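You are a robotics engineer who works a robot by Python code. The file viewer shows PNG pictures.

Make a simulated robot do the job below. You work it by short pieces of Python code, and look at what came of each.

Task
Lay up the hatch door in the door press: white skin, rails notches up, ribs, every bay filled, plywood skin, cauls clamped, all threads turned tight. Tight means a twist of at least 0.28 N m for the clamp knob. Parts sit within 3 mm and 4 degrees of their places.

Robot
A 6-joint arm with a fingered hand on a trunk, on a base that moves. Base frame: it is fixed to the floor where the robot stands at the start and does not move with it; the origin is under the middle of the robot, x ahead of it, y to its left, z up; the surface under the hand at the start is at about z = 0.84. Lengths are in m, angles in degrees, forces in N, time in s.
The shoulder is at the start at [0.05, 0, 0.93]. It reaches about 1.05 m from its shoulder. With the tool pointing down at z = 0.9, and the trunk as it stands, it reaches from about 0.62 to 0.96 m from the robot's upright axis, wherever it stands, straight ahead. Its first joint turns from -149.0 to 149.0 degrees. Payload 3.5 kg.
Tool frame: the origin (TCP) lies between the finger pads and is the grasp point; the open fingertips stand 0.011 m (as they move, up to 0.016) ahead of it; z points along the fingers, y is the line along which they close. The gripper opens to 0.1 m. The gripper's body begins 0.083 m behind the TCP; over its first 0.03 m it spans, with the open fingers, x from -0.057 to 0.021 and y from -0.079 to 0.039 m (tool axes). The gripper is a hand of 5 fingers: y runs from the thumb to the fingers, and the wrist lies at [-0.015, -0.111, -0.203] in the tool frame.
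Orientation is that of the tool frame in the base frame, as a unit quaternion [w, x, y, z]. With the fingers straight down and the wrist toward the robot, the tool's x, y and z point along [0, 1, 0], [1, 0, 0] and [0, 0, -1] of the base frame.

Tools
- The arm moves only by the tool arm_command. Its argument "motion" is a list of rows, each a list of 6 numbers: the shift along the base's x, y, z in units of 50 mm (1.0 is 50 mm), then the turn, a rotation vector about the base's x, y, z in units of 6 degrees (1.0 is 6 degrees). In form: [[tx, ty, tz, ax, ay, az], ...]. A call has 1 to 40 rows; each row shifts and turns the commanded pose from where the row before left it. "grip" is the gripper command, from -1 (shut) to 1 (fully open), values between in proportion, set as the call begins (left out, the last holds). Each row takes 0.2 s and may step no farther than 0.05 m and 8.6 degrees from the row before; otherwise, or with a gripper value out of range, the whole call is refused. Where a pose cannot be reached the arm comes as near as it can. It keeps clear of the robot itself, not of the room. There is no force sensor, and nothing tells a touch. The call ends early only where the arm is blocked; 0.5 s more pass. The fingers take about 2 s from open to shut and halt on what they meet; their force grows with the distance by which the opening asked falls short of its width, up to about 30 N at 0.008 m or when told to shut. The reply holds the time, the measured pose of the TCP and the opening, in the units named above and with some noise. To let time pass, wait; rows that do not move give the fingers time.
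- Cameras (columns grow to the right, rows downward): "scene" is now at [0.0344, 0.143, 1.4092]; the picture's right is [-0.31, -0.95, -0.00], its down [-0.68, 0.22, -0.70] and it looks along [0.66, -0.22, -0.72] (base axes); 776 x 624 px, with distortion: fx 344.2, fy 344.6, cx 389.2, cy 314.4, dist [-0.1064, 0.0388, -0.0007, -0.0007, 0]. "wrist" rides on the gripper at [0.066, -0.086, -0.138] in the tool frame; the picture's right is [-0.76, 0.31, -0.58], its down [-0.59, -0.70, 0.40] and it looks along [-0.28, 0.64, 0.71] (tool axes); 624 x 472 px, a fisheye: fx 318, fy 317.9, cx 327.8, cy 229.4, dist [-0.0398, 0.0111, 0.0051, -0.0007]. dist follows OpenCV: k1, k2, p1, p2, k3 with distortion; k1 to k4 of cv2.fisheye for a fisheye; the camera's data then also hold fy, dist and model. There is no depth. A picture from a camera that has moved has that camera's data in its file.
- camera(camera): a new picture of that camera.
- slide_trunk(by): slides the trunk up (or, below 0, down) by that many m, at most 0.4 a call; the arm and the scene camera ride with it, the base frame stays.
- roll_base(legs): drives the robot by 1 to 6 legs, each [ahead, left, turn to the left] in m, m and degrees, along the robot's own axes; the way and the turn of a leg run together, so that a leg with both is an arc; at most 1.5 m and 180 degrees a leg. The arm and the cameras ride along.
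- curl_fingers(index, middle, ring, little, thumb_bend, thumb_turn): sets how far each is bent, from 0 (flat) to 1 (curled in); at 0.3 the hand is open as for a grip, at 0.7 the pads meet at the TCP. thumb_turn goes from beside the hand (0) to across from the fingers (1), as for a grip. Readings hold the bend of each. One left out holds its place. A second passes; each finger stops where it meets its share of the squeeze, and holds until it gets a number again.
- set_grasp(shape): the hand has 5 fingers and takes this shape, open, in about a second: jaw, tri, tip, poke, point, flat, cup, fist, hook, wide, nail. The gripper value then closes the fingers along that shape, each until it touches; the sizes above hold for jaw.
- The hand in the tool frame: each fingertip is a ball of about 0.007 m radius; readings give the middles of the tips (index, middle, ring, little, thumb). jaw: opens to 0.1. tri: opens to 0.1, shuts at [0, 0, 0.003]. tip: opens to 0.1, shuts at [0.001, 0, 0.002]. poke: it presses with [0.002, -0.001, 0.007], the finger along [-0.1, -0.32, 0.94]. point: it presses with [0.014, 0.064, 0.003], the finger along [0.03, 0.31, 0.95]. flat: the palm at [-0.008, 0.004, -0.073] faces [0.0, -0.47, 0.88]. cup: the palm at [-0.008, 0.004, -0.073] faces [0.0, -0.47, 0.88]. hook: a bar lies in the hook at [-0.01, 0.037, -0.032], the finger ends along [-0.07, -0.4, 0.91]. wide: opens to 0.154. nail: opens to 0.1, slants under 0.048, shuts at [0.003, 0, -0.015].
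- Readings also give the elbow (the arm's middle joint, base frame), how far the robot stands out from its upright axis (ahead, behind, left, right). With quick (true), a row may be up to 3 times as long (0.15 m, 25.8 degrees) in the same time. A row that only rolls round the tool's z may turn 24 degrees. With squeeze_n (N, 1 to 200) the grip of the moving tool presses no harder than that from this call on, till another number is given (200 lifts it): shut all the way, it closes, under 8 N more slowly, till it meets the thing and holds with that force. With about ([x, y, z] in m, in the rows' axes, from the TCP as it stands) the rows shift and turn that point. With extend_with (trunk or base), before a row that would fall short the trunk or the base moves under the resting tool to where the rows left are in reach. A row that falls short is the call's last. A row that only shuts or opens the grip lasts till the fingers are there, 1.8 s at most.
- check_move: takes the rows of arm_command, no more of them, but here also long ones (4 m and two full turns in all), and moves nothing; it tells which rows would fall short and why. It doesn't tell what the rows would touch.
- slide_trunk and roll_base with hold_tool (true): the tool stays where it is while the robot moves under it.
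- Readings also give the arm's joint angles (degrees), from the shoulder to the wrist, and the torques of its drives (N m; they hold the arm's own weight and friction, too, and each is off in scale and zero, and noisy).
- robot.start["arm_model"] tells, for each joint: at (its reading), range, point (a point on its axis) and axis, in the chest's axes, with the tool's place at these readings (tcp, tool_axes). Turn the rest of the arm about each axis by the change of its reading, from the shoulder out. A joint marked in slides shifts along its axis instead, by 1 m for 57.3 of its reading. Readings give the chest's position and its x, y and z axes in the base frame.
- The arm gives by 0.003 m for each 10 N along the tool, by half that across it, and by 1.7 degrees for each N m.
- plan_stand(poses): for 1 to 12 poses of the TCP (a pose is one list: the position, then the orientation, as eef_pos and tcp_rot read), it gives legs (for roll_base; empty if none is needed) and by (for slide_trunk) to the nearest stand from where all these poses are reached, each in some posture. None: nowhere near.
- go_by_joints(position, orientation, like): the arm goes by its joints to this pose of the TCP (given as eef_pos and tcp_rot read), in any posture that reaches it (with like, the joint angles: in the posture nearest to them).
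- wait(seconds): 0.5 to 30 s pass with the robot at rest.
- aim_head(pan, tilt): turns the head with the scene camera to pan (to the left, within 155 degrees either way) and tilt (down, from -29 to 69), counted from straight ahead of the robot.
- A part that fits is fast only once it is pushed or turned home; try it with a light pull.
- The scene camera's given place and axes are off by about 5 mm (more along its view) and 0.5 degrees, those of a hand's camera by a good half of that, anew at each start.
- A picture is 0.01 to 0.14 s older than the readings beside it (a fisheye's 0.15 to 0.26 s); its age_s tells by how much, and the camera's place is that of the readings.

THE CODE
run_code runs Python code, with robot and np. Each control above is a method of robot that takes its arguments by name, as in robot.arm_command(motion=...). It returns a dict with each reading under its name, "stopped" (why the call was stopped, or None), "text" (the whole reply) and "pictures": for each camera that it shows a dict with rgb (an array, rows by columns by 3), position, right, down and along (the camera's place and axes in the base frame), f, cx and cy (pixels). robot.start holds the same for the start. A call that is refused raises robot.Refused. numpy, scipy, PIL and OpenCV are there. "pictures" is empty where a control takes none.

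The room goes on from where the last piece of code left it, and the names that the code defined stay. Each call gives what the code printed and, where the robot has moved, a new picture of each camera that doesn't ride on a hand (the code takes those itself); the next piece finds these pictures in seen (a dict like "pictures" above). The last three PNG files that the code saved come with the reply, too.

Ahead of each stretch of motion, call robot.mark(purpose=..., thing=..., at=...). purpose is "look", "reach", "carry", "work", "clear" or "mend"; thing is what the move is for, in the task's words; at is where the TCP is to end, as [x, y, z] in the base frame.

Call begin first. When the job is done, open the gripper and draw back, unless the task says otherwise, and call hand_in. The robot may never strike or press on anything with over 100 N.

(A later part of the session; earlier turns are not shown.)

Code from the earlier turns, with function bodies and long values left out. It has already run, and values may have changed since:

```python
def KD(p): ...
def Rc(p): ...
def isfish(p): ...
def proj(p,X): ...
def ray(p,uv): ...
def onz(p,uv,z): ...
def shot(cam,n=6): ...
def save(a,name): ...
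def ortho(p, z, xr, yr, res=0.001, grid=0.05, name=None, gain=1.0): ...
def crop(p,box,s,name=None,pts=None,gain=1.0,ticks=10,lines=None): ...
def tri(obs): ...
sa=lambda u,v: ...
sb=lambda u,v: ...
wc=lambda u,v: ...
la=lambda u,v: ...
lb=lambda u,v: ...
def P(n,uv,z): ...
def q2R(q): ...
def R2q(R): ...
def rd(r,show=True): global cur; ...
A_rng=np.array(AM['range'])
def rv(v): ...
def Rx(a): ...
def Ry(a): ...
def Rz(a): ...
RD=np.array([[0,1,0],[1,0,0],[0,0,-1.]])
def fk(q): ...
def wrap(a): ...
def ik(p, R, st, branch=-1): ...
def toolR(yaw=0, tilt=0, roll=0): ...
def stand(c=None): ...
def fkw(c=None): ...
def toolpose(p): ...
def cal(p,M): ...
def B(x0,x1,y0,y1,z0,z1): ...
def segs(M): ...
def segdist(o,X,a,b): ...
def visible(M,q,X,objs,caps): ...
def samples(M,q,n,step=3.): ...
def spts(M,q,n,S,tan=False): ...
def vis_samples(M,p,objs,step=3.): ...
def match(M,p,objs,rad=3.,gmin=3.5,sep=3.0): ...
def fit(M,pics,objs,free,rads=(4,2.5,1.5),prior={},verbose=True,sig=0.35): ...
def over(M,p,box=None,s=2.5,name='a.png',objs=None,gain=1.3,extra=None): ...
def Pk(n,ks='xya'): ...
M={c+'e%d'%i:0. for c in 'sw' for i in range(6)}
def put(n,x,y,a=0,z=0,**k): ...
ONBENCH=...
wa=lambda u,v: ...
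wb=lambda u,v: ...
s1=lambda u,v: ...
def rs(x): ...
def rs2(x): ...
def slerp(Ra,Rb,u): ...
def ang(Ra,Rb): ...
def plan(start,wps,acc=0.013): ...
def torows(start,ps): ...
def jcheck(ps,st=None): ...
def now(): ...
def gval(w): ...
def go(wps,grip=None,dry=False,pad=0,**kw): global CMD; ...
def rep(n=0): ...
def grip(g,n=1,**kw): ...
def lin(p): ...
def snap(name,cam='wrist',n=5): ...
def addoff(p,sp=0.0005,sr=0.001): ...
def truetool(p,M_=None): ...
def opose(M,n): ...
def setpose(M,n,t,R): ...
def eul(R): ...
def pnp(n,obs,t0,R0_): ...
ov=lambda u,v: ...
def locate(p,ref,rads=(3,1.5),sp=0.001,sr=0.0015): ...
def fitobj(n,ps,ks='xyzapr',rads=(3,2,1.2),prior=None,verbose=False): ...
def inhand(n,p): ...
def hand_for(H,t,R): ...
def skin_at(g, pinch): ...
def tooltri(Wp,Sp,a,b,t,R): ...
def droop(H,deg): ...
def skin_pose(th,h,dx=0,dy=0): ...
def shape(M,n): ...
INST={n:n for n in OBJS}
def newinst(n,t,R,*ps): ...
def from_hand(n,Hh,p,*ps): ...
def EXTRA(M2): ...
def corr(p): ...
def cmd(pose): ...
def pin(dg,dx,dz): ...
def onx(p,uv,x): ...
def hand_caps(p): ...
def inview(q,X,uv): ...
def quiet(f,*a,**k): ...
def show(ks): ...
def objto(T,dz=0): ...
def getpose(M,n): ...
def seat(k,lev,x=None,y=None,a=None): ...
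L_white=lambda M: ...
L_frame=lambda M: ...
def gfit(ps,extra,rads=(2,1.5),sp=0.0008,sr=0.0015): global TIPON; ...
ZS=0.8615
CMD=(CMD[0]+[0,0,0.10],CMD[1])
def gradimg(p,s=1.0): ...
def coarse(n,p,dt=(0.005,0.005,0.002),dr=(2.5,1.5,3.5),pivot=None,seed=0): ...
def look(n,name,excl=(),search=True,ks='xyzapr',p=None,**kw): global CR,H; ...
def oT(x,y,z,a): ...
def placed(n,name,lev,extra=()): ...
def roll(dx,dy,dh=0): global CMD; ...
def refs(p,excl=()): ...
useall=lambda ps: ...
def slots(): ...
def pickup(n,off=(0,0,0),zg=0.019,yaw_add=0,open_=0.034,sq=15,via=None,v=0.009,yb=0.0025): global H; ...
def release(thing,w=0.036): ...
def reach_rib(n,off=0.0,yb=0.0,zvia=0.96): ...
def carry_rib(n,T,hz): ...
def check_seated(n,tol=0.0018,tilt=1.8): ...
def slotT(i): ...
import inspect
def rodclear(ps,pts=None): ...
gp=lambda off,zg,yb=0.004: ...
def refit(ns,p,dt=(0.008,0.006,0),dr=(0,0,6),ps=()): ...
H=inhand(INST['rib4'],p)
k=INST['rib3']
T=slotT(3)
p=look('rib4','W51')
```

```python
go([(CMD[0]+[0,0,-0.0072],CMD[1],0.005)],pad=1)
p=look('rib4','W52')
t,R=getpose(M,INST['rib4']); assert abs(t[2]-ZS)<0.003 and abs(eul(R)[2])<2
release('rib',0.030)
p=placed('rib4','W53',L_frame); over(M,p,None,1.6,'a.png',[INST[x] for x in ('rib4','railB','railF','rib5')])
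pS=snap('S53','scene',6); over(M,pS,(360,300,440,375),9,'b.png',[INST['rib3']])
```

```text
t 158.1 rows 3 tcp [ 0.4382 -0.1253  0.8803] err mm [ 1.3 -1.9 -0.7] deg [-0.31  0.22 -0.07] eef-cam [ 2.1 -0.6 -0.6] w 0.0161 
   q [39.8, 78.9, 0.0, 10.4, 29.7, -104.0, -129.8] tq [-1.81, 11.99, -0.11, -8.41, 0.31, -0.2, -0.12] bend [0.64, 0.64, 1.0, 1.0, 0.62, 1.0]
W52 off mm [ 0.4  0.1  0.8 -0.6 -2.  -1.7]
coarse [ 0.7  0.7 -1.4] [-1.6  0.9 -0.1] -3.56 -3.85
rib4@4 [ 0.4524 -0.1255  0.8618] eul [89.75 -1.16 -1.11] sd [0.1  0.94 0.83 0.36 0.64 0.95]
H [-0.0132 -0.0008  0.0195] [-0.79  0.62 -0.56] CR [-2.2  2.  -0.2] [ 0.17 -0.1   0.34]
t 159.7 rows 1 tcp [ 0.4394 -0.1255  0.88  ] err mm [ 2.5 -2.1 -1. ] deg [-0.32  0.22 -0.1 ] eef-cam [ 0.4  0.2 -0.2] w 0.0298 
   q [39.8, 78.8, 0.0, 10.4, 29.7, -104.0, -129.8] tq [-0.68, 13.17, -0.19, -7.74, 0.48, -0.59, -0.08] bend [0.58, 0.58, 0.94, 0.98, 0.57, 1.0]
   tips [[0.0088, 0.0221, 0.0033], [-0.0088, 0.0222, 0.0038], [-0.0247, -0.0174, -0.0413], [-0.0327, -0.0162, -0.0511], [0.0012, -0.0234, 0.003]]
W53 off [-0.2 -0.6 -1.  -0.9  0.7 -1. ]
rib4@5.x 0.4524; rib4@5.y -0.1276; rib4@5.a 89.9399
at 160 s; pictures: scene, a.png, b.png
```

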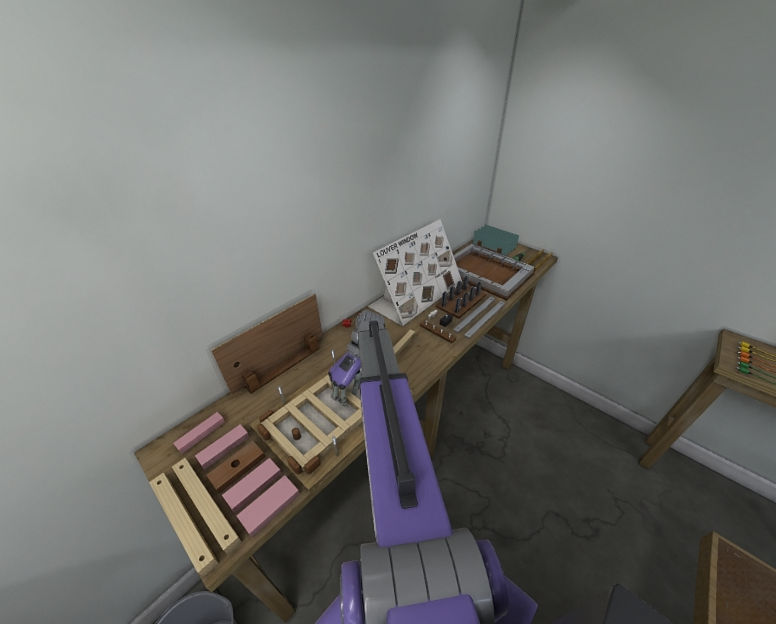

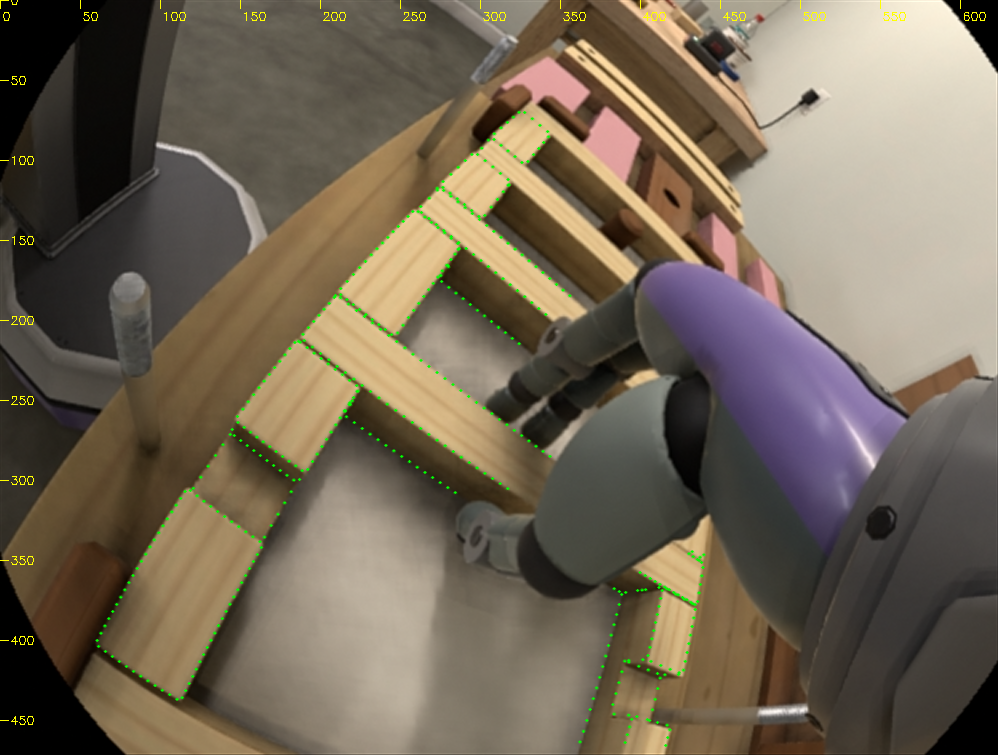

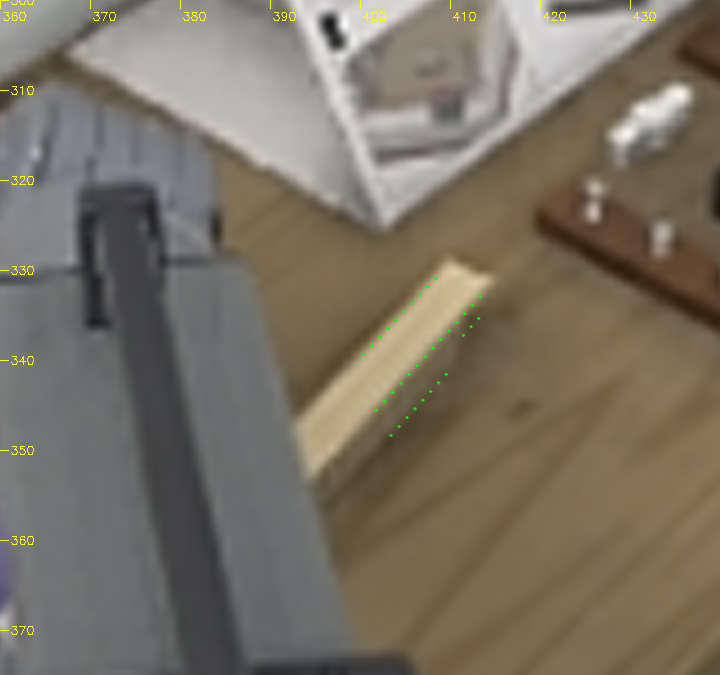

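```python
CR=(np.array([-0.002,0.0024,0.0006]),Rz(0.0)@Rx(0.0))
n='rib3'; t,R=getpose(M,INST[n]); P0=CMD[0].copy()
robot.mark(purpose="reach",thing="rib",at=[float(t[0]),float(t[1]),0.859])
via=[(np.r_[P0[:2],P0[2]+0.055],CMD[1],0.025,0.025),(np.array([0.46,-0.26,0.965]),toolR(48,0),0.04,0.05),(np.array([t[0],t[1]+0.02,0.93]),toolR(14,0),0.04,0.04)]
ps=go(via+[cmd((t+[0,0,0.047],toolR(8.7,0)))+(0.03,0.012)],dry=True); print(rodclear(ps)); assert rodclear(ps)>0.012
pickup(n,off=(0,0,0),yb=0.001,via=via,open_=0.030)
T=slotT(4); print(T[0])
carry_rib('rib3',T,0.022)
p=look('rib3','W54'); over(M,p,None,1.6,'a.png',[INST[x] for x in ('rib3','railB','railF','rib4')])
```

```text
rows 15 min [  39.9   79.8    0.     9.9   30.2 -106.9 -129.5] max [ 55.4  86.3   0.   15.4  37.1 -67.4 -74.3] jump [2. 2. 0. 1. 2. 4. 5.] 
0.050563402452941636
t 163.5 rows 17 tcp [ 0.4847 -0.4066  0.8583] err mm [ 1.6 -2.6 -1.3] deg [0.01 0.19 0.03] eef-cam [ 0.7 -0.5 -0.6] w 0.0298 
   q [55.3, 78.9, 0.0, 15.8, 36.3, -65.7, -75.4] tq [-0.9, 15.7, -0.37, -8.64, 0.64, 0.49, -0.16] bend [0.58, 0.58, 0.94, 0.96, 0.57, 1.0]
t 164.6 rows 1 tcp [ 0.4847 -0.4064  0.8582] err mm [ 1.6 -2.4 -1.4] deg [-0.03  0.21  0.07] eef-cam [ 0.6 -0.5 -0.6] w 0.0186 
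   q [55.3, 78.9, 0.0, 15.8, 36.2, -65.6, -75.5] tq [-1.18, 16.15, -0.76, -8.18, 0.7, 0.37, 0.01] bend [0.64, 0.64, 0.95, 0.98, 0.61, 1.0]
   tips [[0.0082, 0.0148, 0.0041], [-0.0088, 0.0135, 0.0044], [-0.0242, -0.0179, -0.0434], [-0.0329, -0.0168, -0.0522], [0.0001, -0.0163, 0.002]]
[ 0.4521 -0.183   0.8615]
t 168.6 rows 19 tcp [ 0.451  -0.1806  0.9014] err mm [ 0.9 -3.  -1.7] deg [-0.29  0.18 -0.11] eef-cam [ 1.6 -0.1  0.8] w 0.017 
   q [42.1, 81.6, 0.0, 12.4, 27.3, -106.4, -130.3] tq [-0.78, 14.01, -1.03, -7.01, 0.52, -0.55, -0.12] bend [0.64, 0.64, 1.0, 1.0, 0.62, 1.0]
W54 off mm [-0.   1.2 -1.1  0.8 -3.2  0.7]
coarse [ 1.2 -1.2  1.9] [-0.5  0.6  1. ] -2.62 -4.0
rib3@2 [ 0.4525 -0.1811  0.8829] eul [91.02  1.27 -0.93] sd [0.12 0.22 0.31 0.16 0.27 0.26]
H [-0.0012 -0.0018  0.0177] [ 0.81  1.03 -0.94] CR [-1.2  1.6  2.6] [ 0.07 -0.    0.24]
at 169 s; pictures: scene, a.png
```

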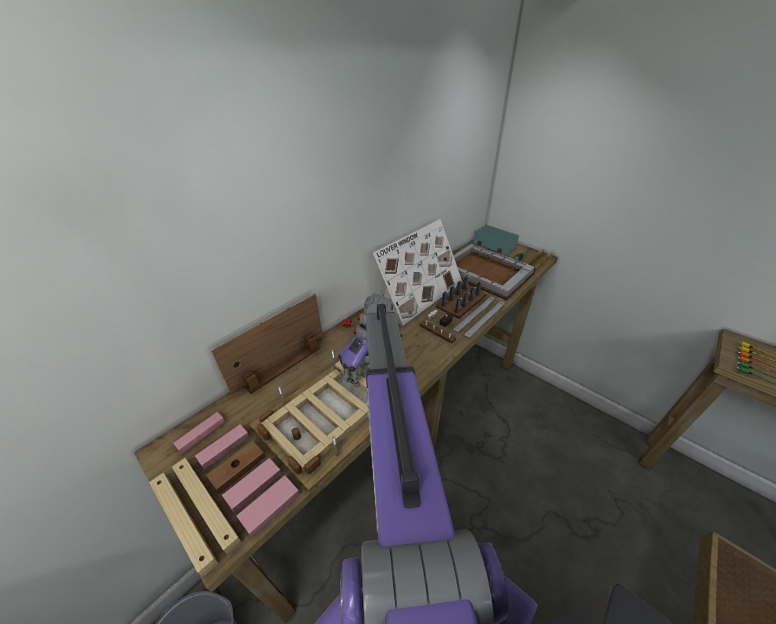

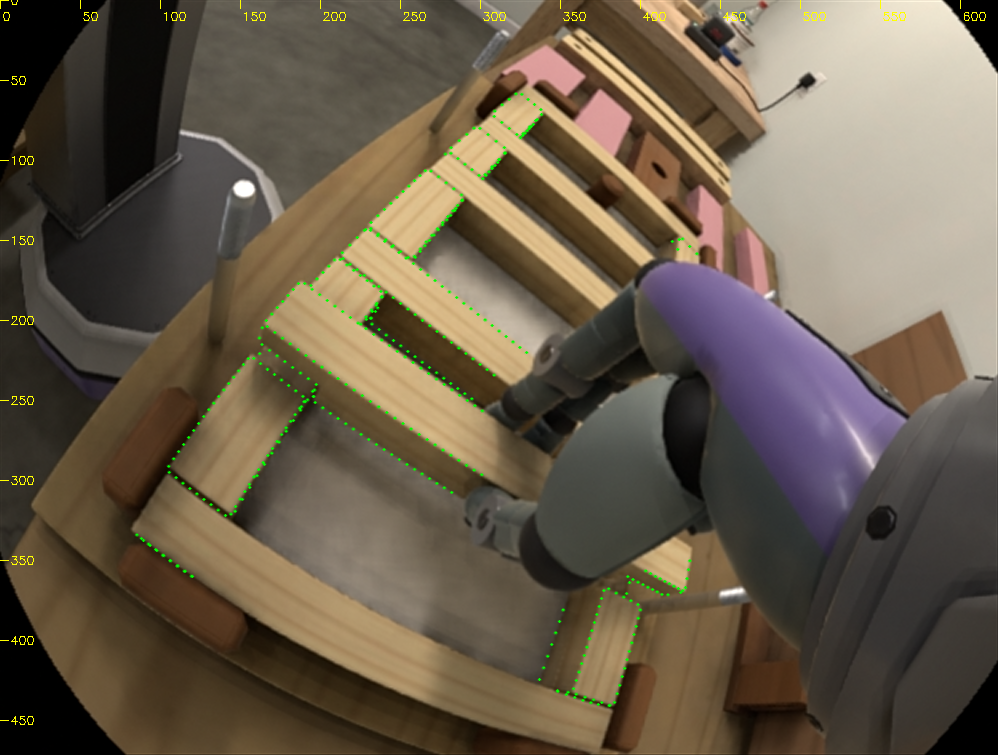

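```python
go([objto(T,.0185)+(0.004,0.001),objto(T,.0145)+(0.004,0.001),objto(T,.007)+(0.005,)],pad=2)
p=look('rib3','W55'); over(M,p,None,1.6,'a.png',[INST[x] for x in ('rib3','railB','railF','rib4')])
```

```text
t 170.2 rows 7 tcp [ 0.451  -0.1823  0.8874] err mm [ 1.1 -2.4 -1.4] deg [-0.34  0.4   0.22] eef-cam [ 1.5 -0.8 -1.4] w 0.017 
   q [42.2, 80.4, 0.0, 13.0, 27.6, -106.5, -129.8] tq [-1.07, 14.97, -0.97, -6.92, 0.53, -0.52, -0.11] bend [0.64, 0.64, 1.0, 1.0, 0.62, 1.0]
W55 off mm [ 0.1  1.5 -1.5  0.3 -4.4 -2.5]
coarse [ 0.3 -0.1 -0.1] [ 0.  -0.5  0.2] -4.21 -4.24
rib3@3 [ 0.4529 -0.1825  0.8685] eul [90.26  0.15 -0.16] sd [0.26 1.4  1.23 0.62 1.07 1.47]
H [-0.0013 -0.0018  0.0177] [ 0.64  1.1  -1.24] CR [-1.9  1.   2.6] [-0.08 -0.14  0.32]
at 170 s; pictures: scene, a.png
```

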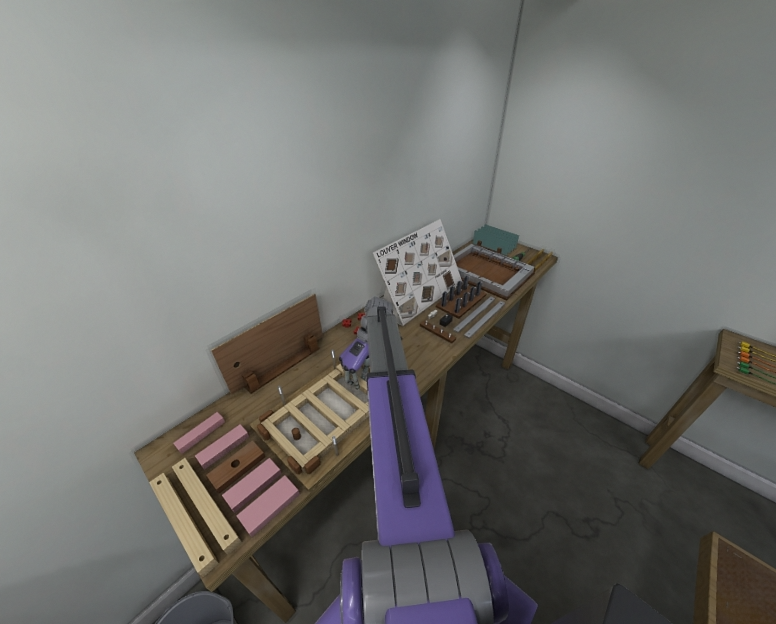

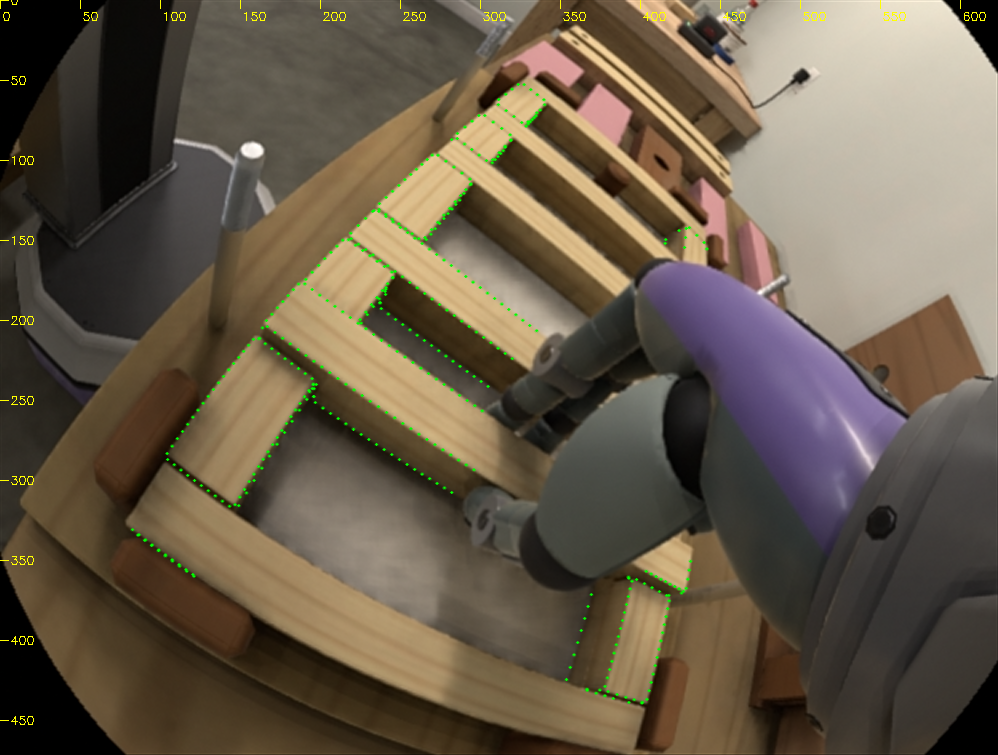

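```python
go([(CMD[0]+[0,0,-0.0075],CMD[1],0.005)],pad=1)
p=look('rib3','W56')
t,R=getpose(M,INST['rib3']); assert abs(t[2]-ZS)<0.003 and abs(eul(R)[2])<2
release('rib',0.030)
p=placed('rib3','W57',L_frame); over(M,p,None,1.6,'a.png',[INST[x] for x in ('rib3','railB','railF','rib4')])
for n in ['rib1','rib2','rib5','rib4','rib3','rib0','railB','railF','lock','foamA','foamB','foamC','foamD','caul0','caul1','ply']:
    t,R=getpose(M,INST[n]); print(n,t,eul(R))
print({k:round(v,4) for k,v in M.items() if k.split('.')[0] in ('lock','foam','foamA','foamB','foamC','foamD','rail','rib','peg','caul','rods','knob','ply','skin','white','fence','rack')})
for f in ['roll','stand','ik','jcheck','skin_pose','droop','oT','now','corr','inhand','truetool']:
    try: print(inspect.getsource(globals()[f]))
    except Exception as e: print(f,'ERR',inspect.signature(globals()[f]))
```

```text
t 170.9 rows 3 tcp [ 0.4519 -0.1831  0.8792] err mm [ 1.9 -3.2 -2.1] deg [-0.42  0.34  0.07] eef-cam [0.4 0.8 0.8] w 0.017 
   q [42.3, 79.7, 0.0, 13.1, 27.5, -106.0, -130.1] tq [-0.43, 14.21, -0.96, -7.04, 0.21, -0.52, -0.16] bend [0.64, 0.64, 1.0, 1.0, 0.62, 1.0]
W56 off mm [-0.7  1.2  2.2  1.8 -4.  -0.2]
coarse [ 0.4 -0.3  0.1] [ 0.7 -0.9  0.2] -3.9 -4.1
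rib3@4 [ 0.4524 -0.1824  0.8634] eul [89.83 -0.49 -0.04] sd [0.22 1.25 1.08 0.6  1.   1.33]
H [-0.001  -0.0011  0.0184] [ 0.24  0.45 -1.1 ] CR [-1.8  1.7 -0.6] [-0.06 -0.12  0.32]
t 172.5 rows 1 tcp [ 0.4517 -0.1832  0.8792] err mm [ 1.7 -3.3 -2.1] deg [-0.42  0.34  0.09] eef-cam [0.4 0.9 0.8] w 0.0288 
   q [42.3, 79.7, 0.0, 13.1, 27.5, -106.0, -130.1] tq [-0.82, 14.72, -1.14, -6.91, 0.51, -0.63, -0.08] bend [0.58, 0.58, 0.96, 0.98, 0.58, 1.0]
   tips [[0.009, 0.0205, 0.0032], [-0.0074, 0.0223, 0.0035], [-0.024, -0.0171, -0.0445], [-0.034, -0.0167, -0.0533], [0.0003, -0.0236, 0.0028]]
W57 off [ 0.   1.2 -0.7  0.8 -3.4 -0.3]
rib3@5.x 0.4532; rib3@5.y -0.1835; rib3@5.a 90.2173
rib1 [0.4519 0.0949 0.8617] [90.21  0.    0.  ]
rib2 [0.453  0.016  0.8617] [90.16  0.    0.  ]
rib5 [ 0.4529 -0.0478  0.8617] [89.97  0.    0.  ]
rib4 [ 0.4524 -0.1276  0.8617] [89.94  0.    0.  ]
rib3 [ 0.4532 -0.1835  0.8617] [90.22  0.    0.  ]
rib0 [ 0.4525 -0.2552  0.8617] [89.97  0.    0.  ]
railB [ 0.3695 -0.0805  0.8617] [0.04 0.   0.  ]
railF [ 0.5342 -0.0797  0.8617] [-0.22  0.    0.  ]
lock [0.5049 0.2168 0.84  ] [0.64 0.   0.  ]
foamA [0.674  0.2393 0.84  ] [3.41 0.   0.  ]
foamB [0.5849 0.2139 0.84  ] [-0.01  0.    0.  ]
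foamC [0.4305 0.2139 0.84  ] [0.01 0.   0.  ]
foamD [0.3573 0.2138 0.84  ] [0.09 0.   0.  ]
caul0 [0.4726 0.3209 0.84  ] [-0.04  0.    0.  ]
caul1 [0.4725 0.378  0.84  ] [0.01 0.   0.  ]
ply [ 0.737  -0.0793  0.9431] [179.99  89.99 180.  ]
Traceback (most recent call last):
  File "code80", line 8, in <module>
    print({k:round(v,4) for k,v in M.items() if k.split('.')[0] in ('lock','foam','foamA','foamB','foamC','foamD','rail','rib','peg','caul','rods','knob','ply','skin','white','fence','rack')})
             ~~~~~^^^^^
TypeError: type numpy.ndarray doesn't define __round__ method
at 172 s; pictures: scene, a.png
```

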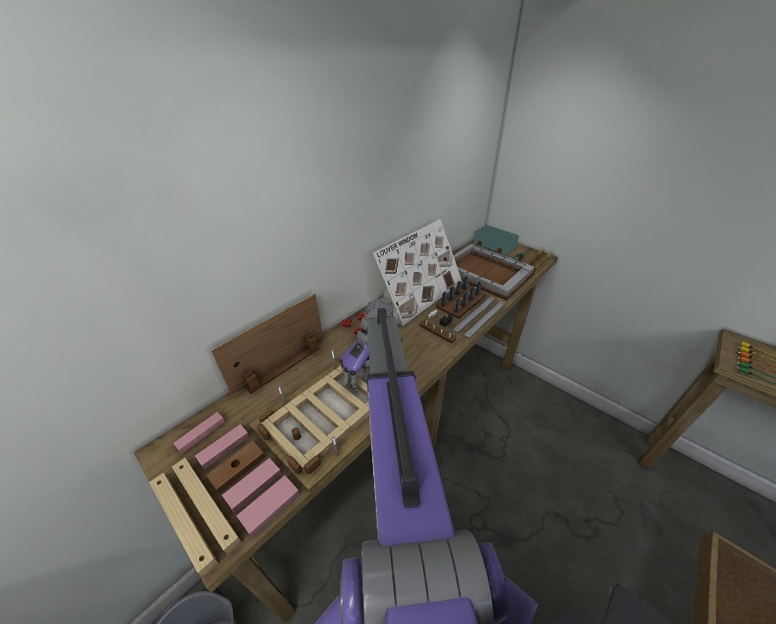

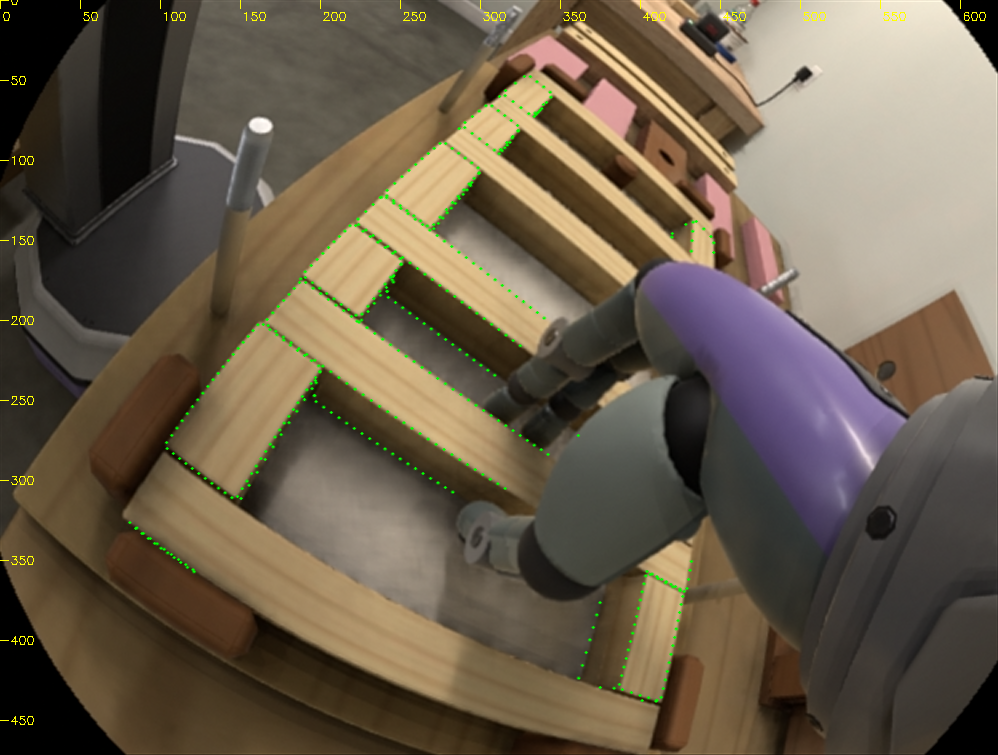

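```python
print({k:np.round(v,4).tolist() for k,v in M.items() if k.split('.')[0] in ('lock','foam','foamA','foamB','foamC','foamD','rail','rib','peg','caul','rods','knob','ply','skin','white','fence','rack') and np.size(v)==1})
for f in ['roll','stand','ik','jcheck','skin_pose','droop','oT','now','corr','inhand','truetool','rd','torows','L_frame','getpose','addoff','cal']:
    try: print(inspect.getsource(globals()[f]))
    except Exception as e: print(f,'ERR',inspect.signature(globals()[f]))
print(stand())
```

```text
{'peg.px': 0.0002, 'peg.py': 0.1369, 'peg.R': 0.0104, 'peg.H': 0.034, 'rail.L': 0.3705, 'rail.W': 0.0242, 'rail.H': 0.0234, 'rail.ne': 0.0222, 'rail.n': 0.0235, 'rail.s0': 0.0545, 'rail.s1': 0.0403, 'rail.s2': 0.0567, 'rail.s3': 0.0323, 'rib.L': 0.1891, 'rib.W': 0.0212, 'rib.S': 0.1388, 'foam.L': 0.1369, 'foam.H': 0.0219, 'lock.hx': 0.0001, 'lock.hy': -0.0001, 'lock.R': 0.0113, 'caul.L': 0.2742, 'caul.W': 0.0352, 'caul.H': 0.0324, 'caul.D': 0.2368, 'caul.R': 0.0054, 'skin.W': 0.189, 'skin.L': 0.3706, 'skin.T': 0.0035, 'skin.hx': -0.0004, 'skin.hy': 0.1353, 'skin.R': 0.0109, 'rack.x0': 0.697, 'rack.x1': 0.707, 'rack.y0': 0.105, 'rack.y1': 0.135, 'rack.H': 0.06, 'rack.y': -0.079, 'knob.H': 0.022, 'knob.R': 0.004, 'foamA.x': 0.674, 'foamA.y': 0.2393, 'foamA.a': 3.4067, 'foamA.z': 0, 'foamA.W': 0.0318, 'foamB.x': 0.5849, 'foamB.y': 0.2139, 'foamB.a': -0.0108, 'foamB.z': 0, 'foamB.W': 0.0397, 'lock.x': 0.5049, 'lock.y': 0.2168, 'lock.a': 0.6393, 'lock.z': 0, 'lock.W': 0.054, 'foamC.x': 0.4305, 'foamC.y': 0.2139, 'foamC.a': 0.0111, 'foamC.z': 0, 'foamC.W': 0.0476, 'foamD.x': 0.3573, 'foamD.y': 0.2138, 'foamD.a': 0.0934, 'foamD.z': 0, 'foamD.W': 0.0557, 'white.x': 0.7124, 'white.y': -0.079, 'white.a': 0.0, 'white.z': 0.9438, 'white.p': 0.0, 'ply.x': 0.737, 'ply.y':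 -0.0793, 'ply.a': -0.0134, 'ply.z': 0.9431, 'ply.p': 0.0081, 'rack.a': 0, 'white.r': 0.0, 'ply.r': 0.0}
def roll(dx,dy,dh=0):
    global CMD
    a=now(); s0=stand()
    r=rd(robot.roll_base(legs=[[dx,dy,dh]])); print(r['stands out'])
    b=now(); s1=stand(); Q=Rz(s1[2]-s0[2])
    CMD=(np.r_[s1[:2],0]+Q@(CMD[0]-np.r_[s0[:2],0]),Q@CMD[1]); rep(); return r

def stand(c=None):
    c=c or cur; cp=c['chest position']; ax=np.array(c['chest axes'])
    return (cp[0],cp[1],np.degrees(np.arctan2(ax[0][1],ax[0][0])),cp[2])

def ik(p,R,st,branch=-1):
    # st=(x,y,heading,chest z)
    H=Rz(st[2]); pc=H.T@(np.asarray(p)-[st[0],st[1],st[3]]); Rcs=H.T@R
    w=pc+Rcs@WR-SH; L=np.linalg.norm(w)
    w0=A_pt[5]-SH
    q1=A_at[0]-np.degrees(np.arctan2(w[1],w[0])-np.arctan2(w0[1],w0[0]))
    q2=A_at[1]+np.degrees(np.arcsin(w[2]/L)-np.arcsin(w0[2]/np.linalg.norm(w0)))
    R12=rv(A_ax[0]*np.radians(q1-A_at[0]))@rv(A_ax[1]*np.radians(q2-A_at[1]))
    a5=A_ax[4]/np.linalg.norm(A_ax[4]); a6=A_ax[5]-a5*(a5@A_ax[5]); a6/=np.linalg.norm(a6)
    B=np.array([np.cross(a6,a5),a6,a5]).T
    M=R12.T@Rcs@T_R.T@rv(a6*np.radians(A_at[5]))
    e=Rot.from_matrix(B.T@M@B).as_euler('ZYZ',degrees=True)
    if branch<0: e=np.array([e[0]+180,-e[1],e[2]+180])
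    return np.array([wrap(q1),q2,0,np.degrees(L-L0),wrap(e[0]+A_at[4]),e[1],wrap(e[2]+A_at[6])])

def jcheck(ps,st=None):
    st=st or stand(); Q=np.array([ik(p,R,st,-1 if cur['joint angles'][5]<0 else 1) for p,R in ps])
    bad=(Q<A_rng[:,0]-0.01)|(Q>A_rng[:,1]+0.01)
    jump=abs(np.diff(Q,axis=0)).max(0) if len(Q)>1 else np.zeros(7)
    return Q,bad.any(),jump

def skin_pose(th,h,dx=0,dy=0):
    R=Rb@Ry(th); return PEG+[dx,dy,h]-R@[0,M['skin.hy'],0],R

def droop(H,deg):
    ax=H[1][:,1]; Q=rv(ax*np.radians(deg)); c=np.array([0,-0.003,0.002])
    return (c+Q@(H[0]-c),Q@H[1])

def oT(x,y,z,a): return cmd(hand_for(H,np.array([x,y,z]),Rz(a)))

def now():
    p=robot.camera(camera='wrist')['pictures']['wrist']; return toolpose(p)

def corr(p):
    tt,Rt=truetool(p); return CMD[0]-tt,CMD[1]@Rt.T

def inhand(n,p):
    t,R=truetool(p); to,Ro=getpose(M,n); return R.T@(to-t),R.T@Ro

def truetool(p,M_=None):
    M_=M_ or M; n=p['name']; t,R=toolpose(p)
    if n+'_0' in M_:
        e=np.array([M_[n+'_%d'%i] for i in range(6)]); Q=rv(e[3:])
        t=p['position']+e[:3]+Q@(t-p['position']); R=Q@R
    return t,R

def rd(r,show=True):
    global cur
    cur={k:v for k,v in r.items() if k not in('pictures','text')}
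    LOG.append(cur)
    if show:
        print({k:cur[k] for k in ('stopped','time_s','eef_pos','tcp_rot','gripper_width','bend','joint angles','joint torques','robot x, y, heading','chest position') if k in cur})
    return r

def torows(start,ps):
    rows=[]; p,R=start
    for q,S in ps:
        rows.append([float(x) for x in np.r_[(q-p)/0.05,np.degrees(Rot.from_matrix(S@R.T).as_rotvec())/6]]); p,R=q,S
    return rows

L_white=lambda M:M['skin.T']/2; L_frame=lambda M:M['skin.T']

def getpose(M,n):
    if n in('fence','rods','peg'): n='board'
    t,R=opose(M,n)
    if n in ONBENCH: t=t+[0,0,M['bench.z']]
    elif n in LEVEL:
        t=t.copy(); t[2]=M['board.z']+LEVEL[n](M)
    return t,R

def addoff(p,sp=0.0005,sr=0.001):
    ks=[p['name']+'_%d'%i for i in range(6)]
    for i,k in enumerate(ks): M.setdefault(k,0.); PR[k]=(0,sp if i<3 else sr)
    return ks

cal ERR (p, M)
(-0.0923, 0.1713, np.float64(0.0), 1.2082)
at 172 s; pictures: none, as the robot has not moved
```

```python
print(A_rng.T)
def bays():
    ys=[getpose(M,INST[n])[0][1] for n in ['rib1','rib2','rib5','rib4','rib3','rib0']]
    out=[]
    for i in range(5):
        y=(ys[i]+ys[i+1])/2
        xs=[(lambda t,R:(t+R@[0,y-t[1],0])[0])(*getpose(M,INST[n])) for n in('railB','railF')]
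        out.append((np.array([np.mean(xs),y,ZS]),ys[i]-ys[i+1]-M['rib.W'],xs[1]-xs[0]-M['rail.W']))
    return out
for b in bays(): print(b)
st=stand()
for n in ['foamD','foamC','lock','foamB','foamA']:
    t,R=getpose(M,INST[n])
    for yaw in (0,180):
        print(n,yaw,[ik(t+[0,0,z],toolR(yaw+eul(R)[0],0),st,-1).round(0).tolist() for z in (0.019,0.08)])
for b in bays(): print([ik(b[0]+[0,0,z],toolR(90,0),st,-1).round(0).tolist() for z in (0.033,0.09)])
```

```text
[[-147.   38.    0.    0. -164. -115. -172.]
 [ 147.  138.    0.   19.  164.  115.  172.]]
(array([0.4521, 0.0555, 0.8615]), np.float64(0.0577977245825184), np.float64(0.14105404419384027))
(array([ 0.452 , -0.0159,  0.8615]), np.float64(0.04257629916296071), np.float64(0.14073245589978117))
(array([ 0.4519, -0.0877,  0.8615]), np.float64(0.05862871032649518), np.float64(0.14040899523242417))
(array([ 0.4517, -0.1555,  0.8615]), np.float64(0.03469498162463558), np.float64(0.14010329271388927))
(array([ 0.4516, -0.2193,  0.8615]), np.float64(0.05051694884598293), np.float64(0.13981586757941855))
foamD 0 [[-5.0, 63.0, 0.0, -9.0, -7.0, -26.0, 10.0], [-5.0, 73.0, 0.0, -10.0, -5.0, -37.0, 8.0]]
foamD 180 [[-6.0, 74.0, 0.0, 3.0, 4.0, -111.0, -174.0], [-6.0, 81.0, 0.0, 2.0, 4.0, -117.0, -173.0]]
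foamC 0 [[-4.0, 68.0, 0.0, -5.0, -5.0, -31.0, 8.0], [-4.0, 77.0, 0.0, -6.0, -4.0, -40.0, 6.0]]
foamC 180 [[-6.0, 76.0, 0.0, 7.0, 4.0, -113.0, -174.0], [-6.0, 82.0, 0.0, 6.0, 4.0, -118.0, -174.0]]
lock 0 [[-4.0, 71.0, 0.0, -1.0, -3.0, -35.0, 5.0], [-4.0, 79.0, 0.0, -2.0, -3.0, -42.0, 5.0]]
lock 180 [[-5.0, 77.0, 0.0, 11.0, 3.0, -114.0, -175.0], [-5.0, 83.0, 0.0, 11.0, 3.0, -119.0, -175.0]]
foamB 0 [[-3.0, 74.0, 0.0, 3.0, -3.0, -37.0, 5.0], [-3.0, 81.0, 0.0, 3.0, -3.0, -44.0, 4.0]]
foamB 180 [[-4.0, 79.0, 0.0, 16.0, 3.0, -116.0, -175.0], [-4.0, 83.0, 0.0, 15.0, 3.0, -120.0, -175.0]]
foamA 0 [[-4.0, 76.0, 0.0, 8.0, -1.0, -39.0, 1.0], [-4.0, 82.0, 0.0, 8.0, -1.0, -45.0, 1.0]]
foamA 180 [[-6.0, 80.0, 0.0, 21.0, 2.0, -117.0, -177.0], [-6.0, 84.0, 0.0, 20.0, 2.0, -121.0, -177.0]]
[[24.0, 79.0, 0.0, 5.0, 33.0, -95.0, -116.0], [24.0, 84.0, 0.0, 5.0, 34.0, -100.0, -113.0]]
[[30.0, 79.0, 0.0, 7.0, 32.0, -99.0, -121.0], [30.0, 85.0, 0.0, 6.0, 32.0, -103.0, -118.0]]
[[36.0, 80.0, 0.0, 9.0, 30.0, -102.0, -125.0], [36.0, 85.0, 0.0, 9.0, 31.0, -107.0, -123.0]]
[[41.0, 81.0, 0.0, 12.0, 28.0, -105.0, -129.0], [41.0, 85.0, 0.0, 11.0, 29.0, -109.0, -127.0]]
[[45.0, 81.0, 0.0, 14.0, 27.0, -107.0, -133.0], [45.0, 86.0, 0.0, 14.0, 27.0, -111.0, -130.0]]
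at 172 s; pictures: none, as the robot has not moved
```

```python
def margin(q):
    sc=np.array([1,1,1,4,1,1,1.]); m=np.minimum(q-A_rng[:,0],A_rng[:,1]-q)*sc; return np.delete(m,2).min()
def evalstand(st,yp):
    out={}
    for n in ['foamD','foamC','lock','foamB','foamA']:
        t,R=getpose(M,INST[n]); best=[]
        for yaw in (0,2*yp):
            if n in('foamA','foamB') and yaw!=0: continue
            best.append((min(margin(ik(t+[0,0,z],toolR(yaw+eul(R)[0],0),st,-1)) for z in (0.019,0.07)),yaw))
        out[n]=max(best)
    for i,b in enumerate(bays()): out['bay%d'%i]=(min(margin(ik(b[0]+[0,0,z],toolR(yp,0),st,-1)) for z in (0.033,0.1)),yp)
    for n in ['caul0','caul1']:
        t,R=getpose(M,INST[n]); out[n]=(min(margin(ik(t+[0,0,z],toolR(yp,0),st,-1)) for z in (0.025,0.1)),yp)
    for y in (0.015,-0.185): out['cp%.2f'%y]=(min(margin(ik([0.4524,y,z],toolR(yp,0),st,-1)) for z in (0.91,0.98)),yp)
    return out
for yp,ys in ((-90,(0.3,0.34,0.38,0.42,0.46,0.5,0.55)),(90,(-0.1,-0.14,-0.18,-0.22,-0.26))):
    for y in ys:
        for cz in (1.208,1.13):
            o=evalstand((-0.095,y,0,cz),yp); print(yp,y,cz,' '.join('%s:%.0f(%d)'%(k,v[0],v[1]) if k[0] in 'fl' else '%s:%.0f'%(k,v[0]) for k,v in o.items()))
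print(cur['stands out'] if 'stands out' in cur else cur.keys())
```

```text
-90 0.3 1.208 foamD:-1(-180) foamC:-3(-180) lock:-4(-180) foamB:13(0) foamA:33(0) bay0:5 bay1:11 bay2:18 bay3:26 bay4:35 caul0:10 caul1:14 cp0.01:8 cp-0.18:30
-90 0.3 1.13 foamD:-10(-180) foamC:-10(-180) lock:-7(0) foamB:11(0) foamA:31(0) bay0:5 bay1:10 bay2:18 bay3:26 bay4:35 caul0:9 caul1:12 cp0.01:8 cp-0.18:30
-90 0.34 1.208 foamD:-1(-180) foamC:-2(-180) lock:-2(0) foamB:15(0) foamA:34(0) bay0:8 bay1:14 bay2:23 bay3:32 bay4:33 caul0:8 caul1:11 cp0.01:11 cp-0.18:36
-90 0.34 1.13 foamD:-9(-180) foamC:-10(-180) lock:-4(0) foamB:13(0) foamA:32(0) bay0:8 bay1:14 bay2:22 bay3:32 bay4:35 caul0:7 caul1:10 cp0.01:11 cp-0.18:36
-90 0.38 1.208 foamD:-0(-180) foamC:-2(-180) lock:1(0) foamB:18(0) foamA:36(0) bay0:11 bay1:19 bay2:28 bay3:37 bay4:27 caul0:7 caul1:9 cp0.01:15 cp-0.18:33
-90 0.38 1.13 foamD:-8(-180) foamC:-9(-180) lock:-1(0) foamB:16(0) foamA:35(0) bay0:11 bay1:19 bay2:28 bay3:37 bay4:29 caul0:6 caul1:8 cp0.01:15 cp-0.18:34
-90 0.42 1.208 foamD:0(-180) foamC:-1(-180) lock:5(0) foamB:21(0) foamA:35(0) bay0:15 bay1:24 bay2:33 bay3:30 bay4:20 caul0:6 caul1:7 cp0.01:20 cp-0.18:26
-90 0.42 1.13 foamD:-8(-180) foamC:-8(-180) lock:3(0) foamB:19(0) foamA:37(0) bay0:15 bay1:24 bay2:33 bay3:32 bay4:22 caul0:5 caul1:6 cp0.01:20 cp-0.18:27
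-90 0.46 1.208 foamD:1(-180) foamC:-1(-180) lock:9(0) foamB:25(0) foamA:32(0) bay0:20 bay1:29 bay2:35 bay3:24 bay4:13 caul0:6 caul1:6 cp0.01:25 cp-0.18:20
-90 0.46 1.13 foamD:-7(-180) foamC:-7(0) lock:7(0) foamB:23(0) foamA:35(0) bay0:20 bay1:29 bay2:37 bay3:26 bay4:15 caul0:5 caul1:5 cp0.01:25 cp-0.18:21
-90 0.5 1.208 foamD:2(-180) foamC:1(0) lock:14(0) foamB:29(0) foamA:28(0) bay0:25 bay1:35 bay2:28 bay3:17 bay4:6 caul0:7 caul1:6 cp0.01:30 cp-0.18:13
-90 0.5 1.13 foamD:-5(-180) foamC:-1(0) lock:12(0) foamB:28(0) foamA:31(0) bay0:25 bay1:35 bay2:30 bay3:19 bay4:8 caul0:6 caul1:5 cp0.01:30 cp-0.18:14
-90 0.55 1.208 foamD:3(-180) foamC:8(0) lock:21(0) foamB:35(0) foamA:23(0) bay0:32 bay1:32 bay2:20 bay3:9 bay4:-3 caul0:9 caul1:7 cp0.01:37 cp-0.18:4
-90 0.55 1.13 foamD:-4(-180) foamC:6(0) lock:19(0) foamB:34(0) foamA:26(0) bay0:31 bay1:34 bay2:22 bay3:10 bay4:-1 caul0:8 caul1:6 cp0.01:37 cp-0.18:5
90 -0.1 1.208 foamD:3(180) foamC:1(180) lock:14(0) foamB:29(0) foamA:25(0) bay0:8 bay1:8 bay2:10 bay3:14 bay4:14 caul0:32 caul1:34 cp0.01:8 cp-0.18:15
90 -0.1 1.13 foamD:-4(180) foamC:-2(0) lock:12(0) foamB:27(0) foamA:28(0) bay0:8 bay1:8 bay2:10 bay3:11 bay4:8 caul0:31 caul1:37 cp0.01:8 cp-0.18:8
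90 -0.14 1.208 foamD:4(180) foamC:6(0) lock:19(0) foamB:34(0) foamA:21(0) bay0:9 bay1:8 bay2:9 bay3:11 bay4:16 caul0:37 caul1:29 cp0.01:8 cp-0.18:13
90 -0.14 1.13 foamD:-3(180) foamC:4(0) lock:17(0) foamB:32(0) foamA:23(0) bay0:9 bay1:8 bay2:8 bay3:11 bay4:10 caul0:36 caul1:32 cp0.01:8 cp-0.18:10
90 -0.18 1.208 foamD:4(180) foamC:12(0) lock:25(0) foamB:35(0) foamA:16(0) bay0:11 bay1:8 bay2:8 bay3:9 bay4:13 caul0:31 caul1:24 cp0.01:9 cp-0.18:11
90 -0.18 1.13 foamD:-1(0) foamC:10(0) lock:23(0) foamB:37(0) foamA:19(0) bay0:11 bay1:8 bay2:8 bay3:9 bay4:12 caul0:34 caul1:26 cp0.01:9 cp-0.18:11
90 -0.22 1.208 foamD:9(0) foamC:19(0) lock:31(0) foamB:30(0) foamA:11(0) bay0:14 bay1:10 bay2:8 bay3:8 bay4:10 caul0:26 caul1:18 cp0.01:11 cp-0.18:9
90 -0.22 1.13 foamD:7(0) foamC:17(0) lock:29(0) foamB:32(0) foamA:14(0) bay0:13 bay1:9 bay2:8 bay3:8 bay4:10 caul0:29 caul1:20 cp0.01:11 cp-0.18:9
90 -0.26 1.208 foamD:16(0) foamC:26(0) lock:36(0) foamB:24(0) foamA:6(0) bay0:17 bay1:12 bay2:9 bay3:8 bay4:9 caul0:20 caul1:11 cp0.01:13 cp-0.18:8
90 -0.26 1.13 foamD:14(0) foamC:24(0) lock:36(0) foamB:27(0) foamA:8(0) bay0:17 bay1:11 bay2:8 bay3:8 bay4:9 caul0:23 caul1:14 cp0.01:13 cp-0.18:8
[0.619, 0.333, 0.31, 0.533]
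at 172 s; pictures: none, as the robot has not moved
```

```python
def rollh(dx,dy,dh=0):
    global CMD
    r=rd(robot.roll_base(legs=[[dx,dy,dh]],hold_tool=True)); print(r['stands out'])
    ps=[now() for i in range(3)]; CMD=cmd((np.mean([q[0] for q in ps],0),ps[-1][1])); rep(); return r
robot.mark(purpose="clear",thing="rib",at=[0.45,-0.16,0.97])
P0=CMD[0].copy()
go([(np.r_[P0[:2],0.93],CMD[1],0.025,0.025),(np.array([0.452,-0.15,0.975]),toolR(80,0),0.03)])
robot.mark(purpose="reach",thing="foam filler",at=[0.357,0.214,0.86])
rollh(-0.003,-0.39)
r=rd(robot.aim_head(pan=20,tilt=42))
```

```text
t 174.2 rows 6 tcp [ 0.4548 -0.1506  0.9731] err mm [ 2.8 -0.6 -1.9] deg [-0.11 -0.04 -0.04] eef-cam [ 0.6 -2.3  0.5] w 0.0288 
   q [41.3, 87.4, 0.0, 10.3, 32.1, -105.9, -117.4] tq [-0.35, 13.15, -0.89, -2.17, 0.67, -0.36, -0.07] bend [0.58, 0.58, 0.94, 0.96, 0.58, 1.0]
{'stopped': None, 'time_s': 182.6, 'eef_pos': [0.4562, -0.1471, 0.9735], 'tcp_rot': [-0.001, 0.086, 0.996, -0.002], 'gripper_width': 0.0288, 'bend': [0.58, 0.58, 0.94, 0.96, 0.58, 1.0], 'joint angles': [5.2, 86.6, 0.0, 1.2, 36.8, -84.4, -88.2], 'joint torques': [-1.37, 10.51, -0.96, -2.34, 0.71, 0.21, -0.24], 'robot x, y, heading': [-0.0968, -0.2116, -0.0], 'chest position': [-0.0972, -0.2123, 1.2082]}
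[0.618, 0.333, 0.31, 0.31]
t 182.6 rows 0 tcp [ 0.4542 -0.1475  0.9745] err mm [ 1.8 -1.7  0.6] deg [-0.32  0.12  0.06] eef-cam [ 2.   0.4 -1. ] w 0.0288 
   q [5.2, 86.6, 0.0, 1.2, 36.8, -84.4, -88.2] tq [-1.37, 10.51, -0.96, -2.34, 0.71, 0.21, -0.24] bend [0.58, 0.58, 0.94, 0.96, 0.58, 1.0]
{'stopped': None, 'time_s': 184.4, 'eef_pos': [0.4562, -0.1471, 0.9735], 'tcp_rot': [-0.001, 0.086, 0.996, -0.002], 'gripper_width': 0.0288, 'bend': [0.58, 0.58, 0.94, 0.96, 0.58, 1.0], 'joint angles': [5.2, 86.6, 0.0, 1.2, 36.8, -84.4, -88.2], 'joint torques': [-1.17, 10.35, -1.15, -2.43, 0.64, 0.23, 0.01], 'robot x, y, heading': [-0.0968, -0.2115, -0.0], 'chest position': [-0.0972, -0.2122, 1.2082]}
at 184 s; pictures: scene
```

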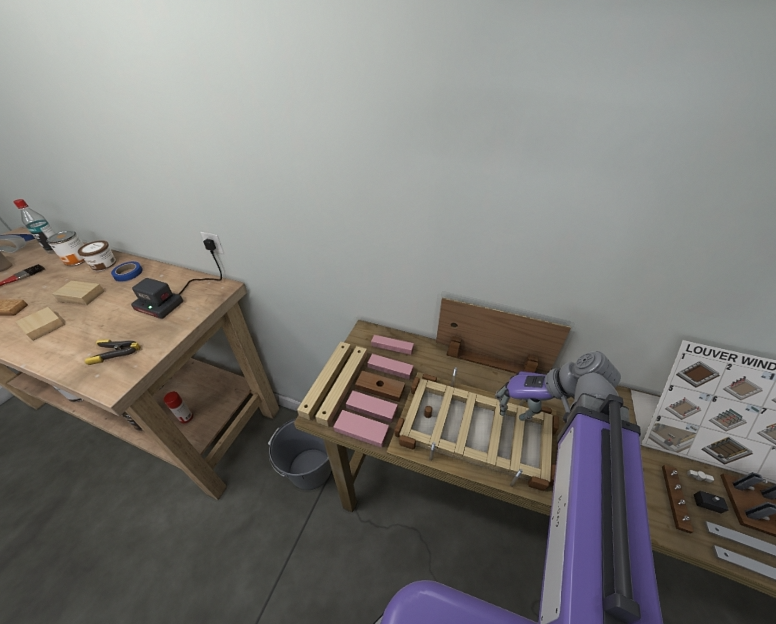

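```python
pS=snap('S60','scene',8); pW=snap('W60',n=5)
locate(pS,refs(pS),sp=0.003,sr=0.003); locate(pW,refs(pW),sp=0.003,sr=0.003)
over(M,pS,(290,290,590,500),3.3,'a.png'); over(M,pW,None,1.6,'b.png')
c=corr(pW); print((c[0]*1000).round(1),eul(c[1]))
```

```text
S60 off mm [ 3.  -2.7  1.1  1.9  2.2  1.9]
W60 off mm [ 0.1  0.4 -3.1  2.8 -2.3 -2.7]
[-2.4  1.1  2.2] [0.1  0.02 0.15]
at 184 s; pictures: a.png, b.png
```

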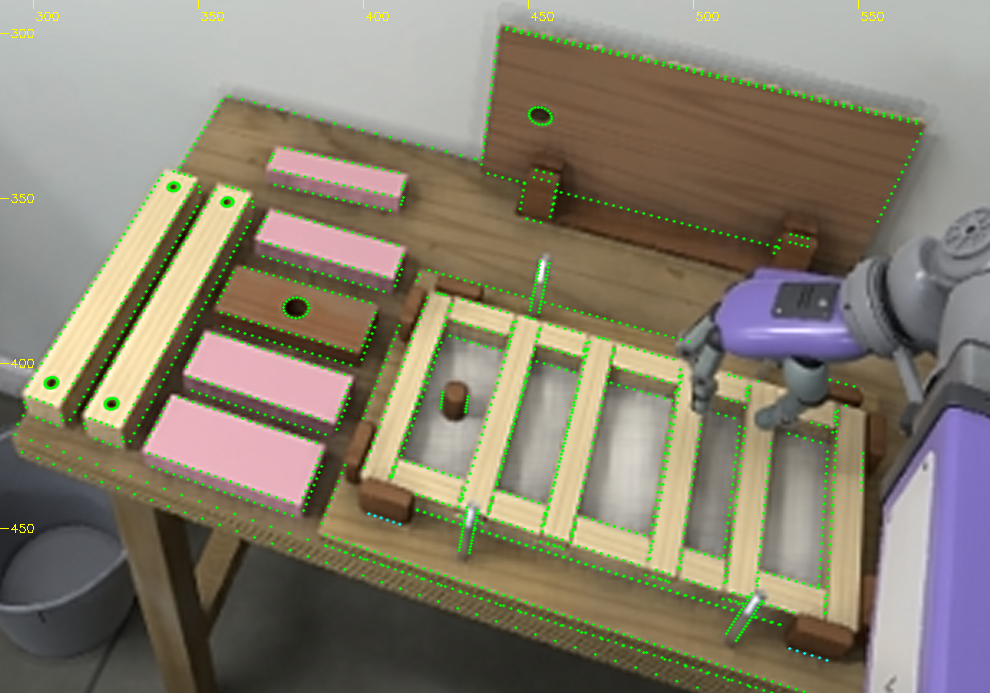

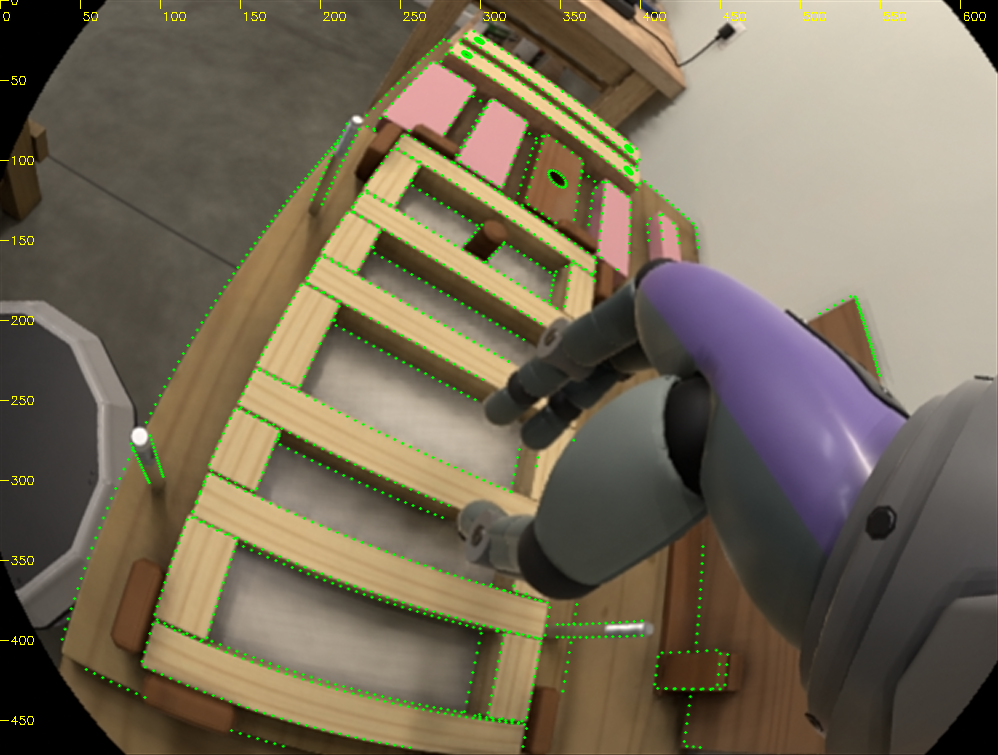

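```python
CR=(np.array([-0.002,0.0015,0.001]),np.eye(3))
def reach_fill(n,thing,lift=0.0):
    t,R=getpose(M,INST[n]); a=eul(R)[0]; P0=CMD[0].copy()
    robot.mark(purpose="reach",thing=thing,at=[float(t[0]),float(t[1]),0.862])
    wp=[]
    if lift: wp+=[(P0+[0,0,lift],CMD[1],0.025,0.025)]
    if P0[1]<0: wp+=[(np.array([0.452+0.3*(t[0]-0.452),0.05,0.975]),toolR(42,0),0.045,0.06)]
    wp+=[(np.array([t[0]+0.15*(0.452-t[0]),t[1]-0.02,0.94]),toolR(a+8,0),0.04,0.035),cmd((t+[0,0,0.048],toolR(a,0)))+(0.025,)]
    ps=go(wp,dry=True); c=rodclear(ps); print('rod clearance',c); assert c>0.012
    go(wp,grip=gval(M[n+'.W']+0.010),pad=2); print(cur['fingertips'])
def seefill(n,name):
    global CR
    p=snap(name,n=4); locate(p,refs(p),sp=0.0015,sr=0.002); CR=corr(p); print('CR',(CR[0]*1000).round(1),eul(CR[1])); return p
reach_fill('foamD','foam filler'); p=seefill('foamD','W61'); over(M,p,None,1.6,'a.png')
```

```text
rows 14 min [-54.7  76.9   0.   -2.6 -35.  -82.2 -85.9] max [  4.1  86.3   0.    2.2  37.  -47.4  68.4] jump [ 7.  2.  0.  1. 11.  8. 18.] BAD
rod clearance 0.04781823103040007
rows 14 min [-54.7  76.9   0.   -2.6 -35.  -82.2 -85.9] max [  4.1  86.3   0.    2.2  37.  -47.4  68.4] jump [ 7.  2.  0.  1. 11.  8. 18.] BAD
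Traceback (most recent call last):
  File "code86", line 14, in <module>
    reach_fill('foamD','foam filler'); p=seefill('foamD','W61'); over(M,p,None,1.6,'a.png')
    ~~~~~~~~~~^^^^^^^^^^^^^^^^^^^^^^^
  File "code86", line 10, in reach_fill
    go(wp,grip=gval(M[n+'.W']+0.010),pad=2); print(cur['fingertips'])
    ~~^^^^^^^^^^^^^^^^^^^^^^^^^^^^^^^^^^^^^
  File "code17", line 49, in go
    raise RuntimeError('out of range')
RuntimeError: out of range
at 184 s; pictures: none, as the robot has not moved
```

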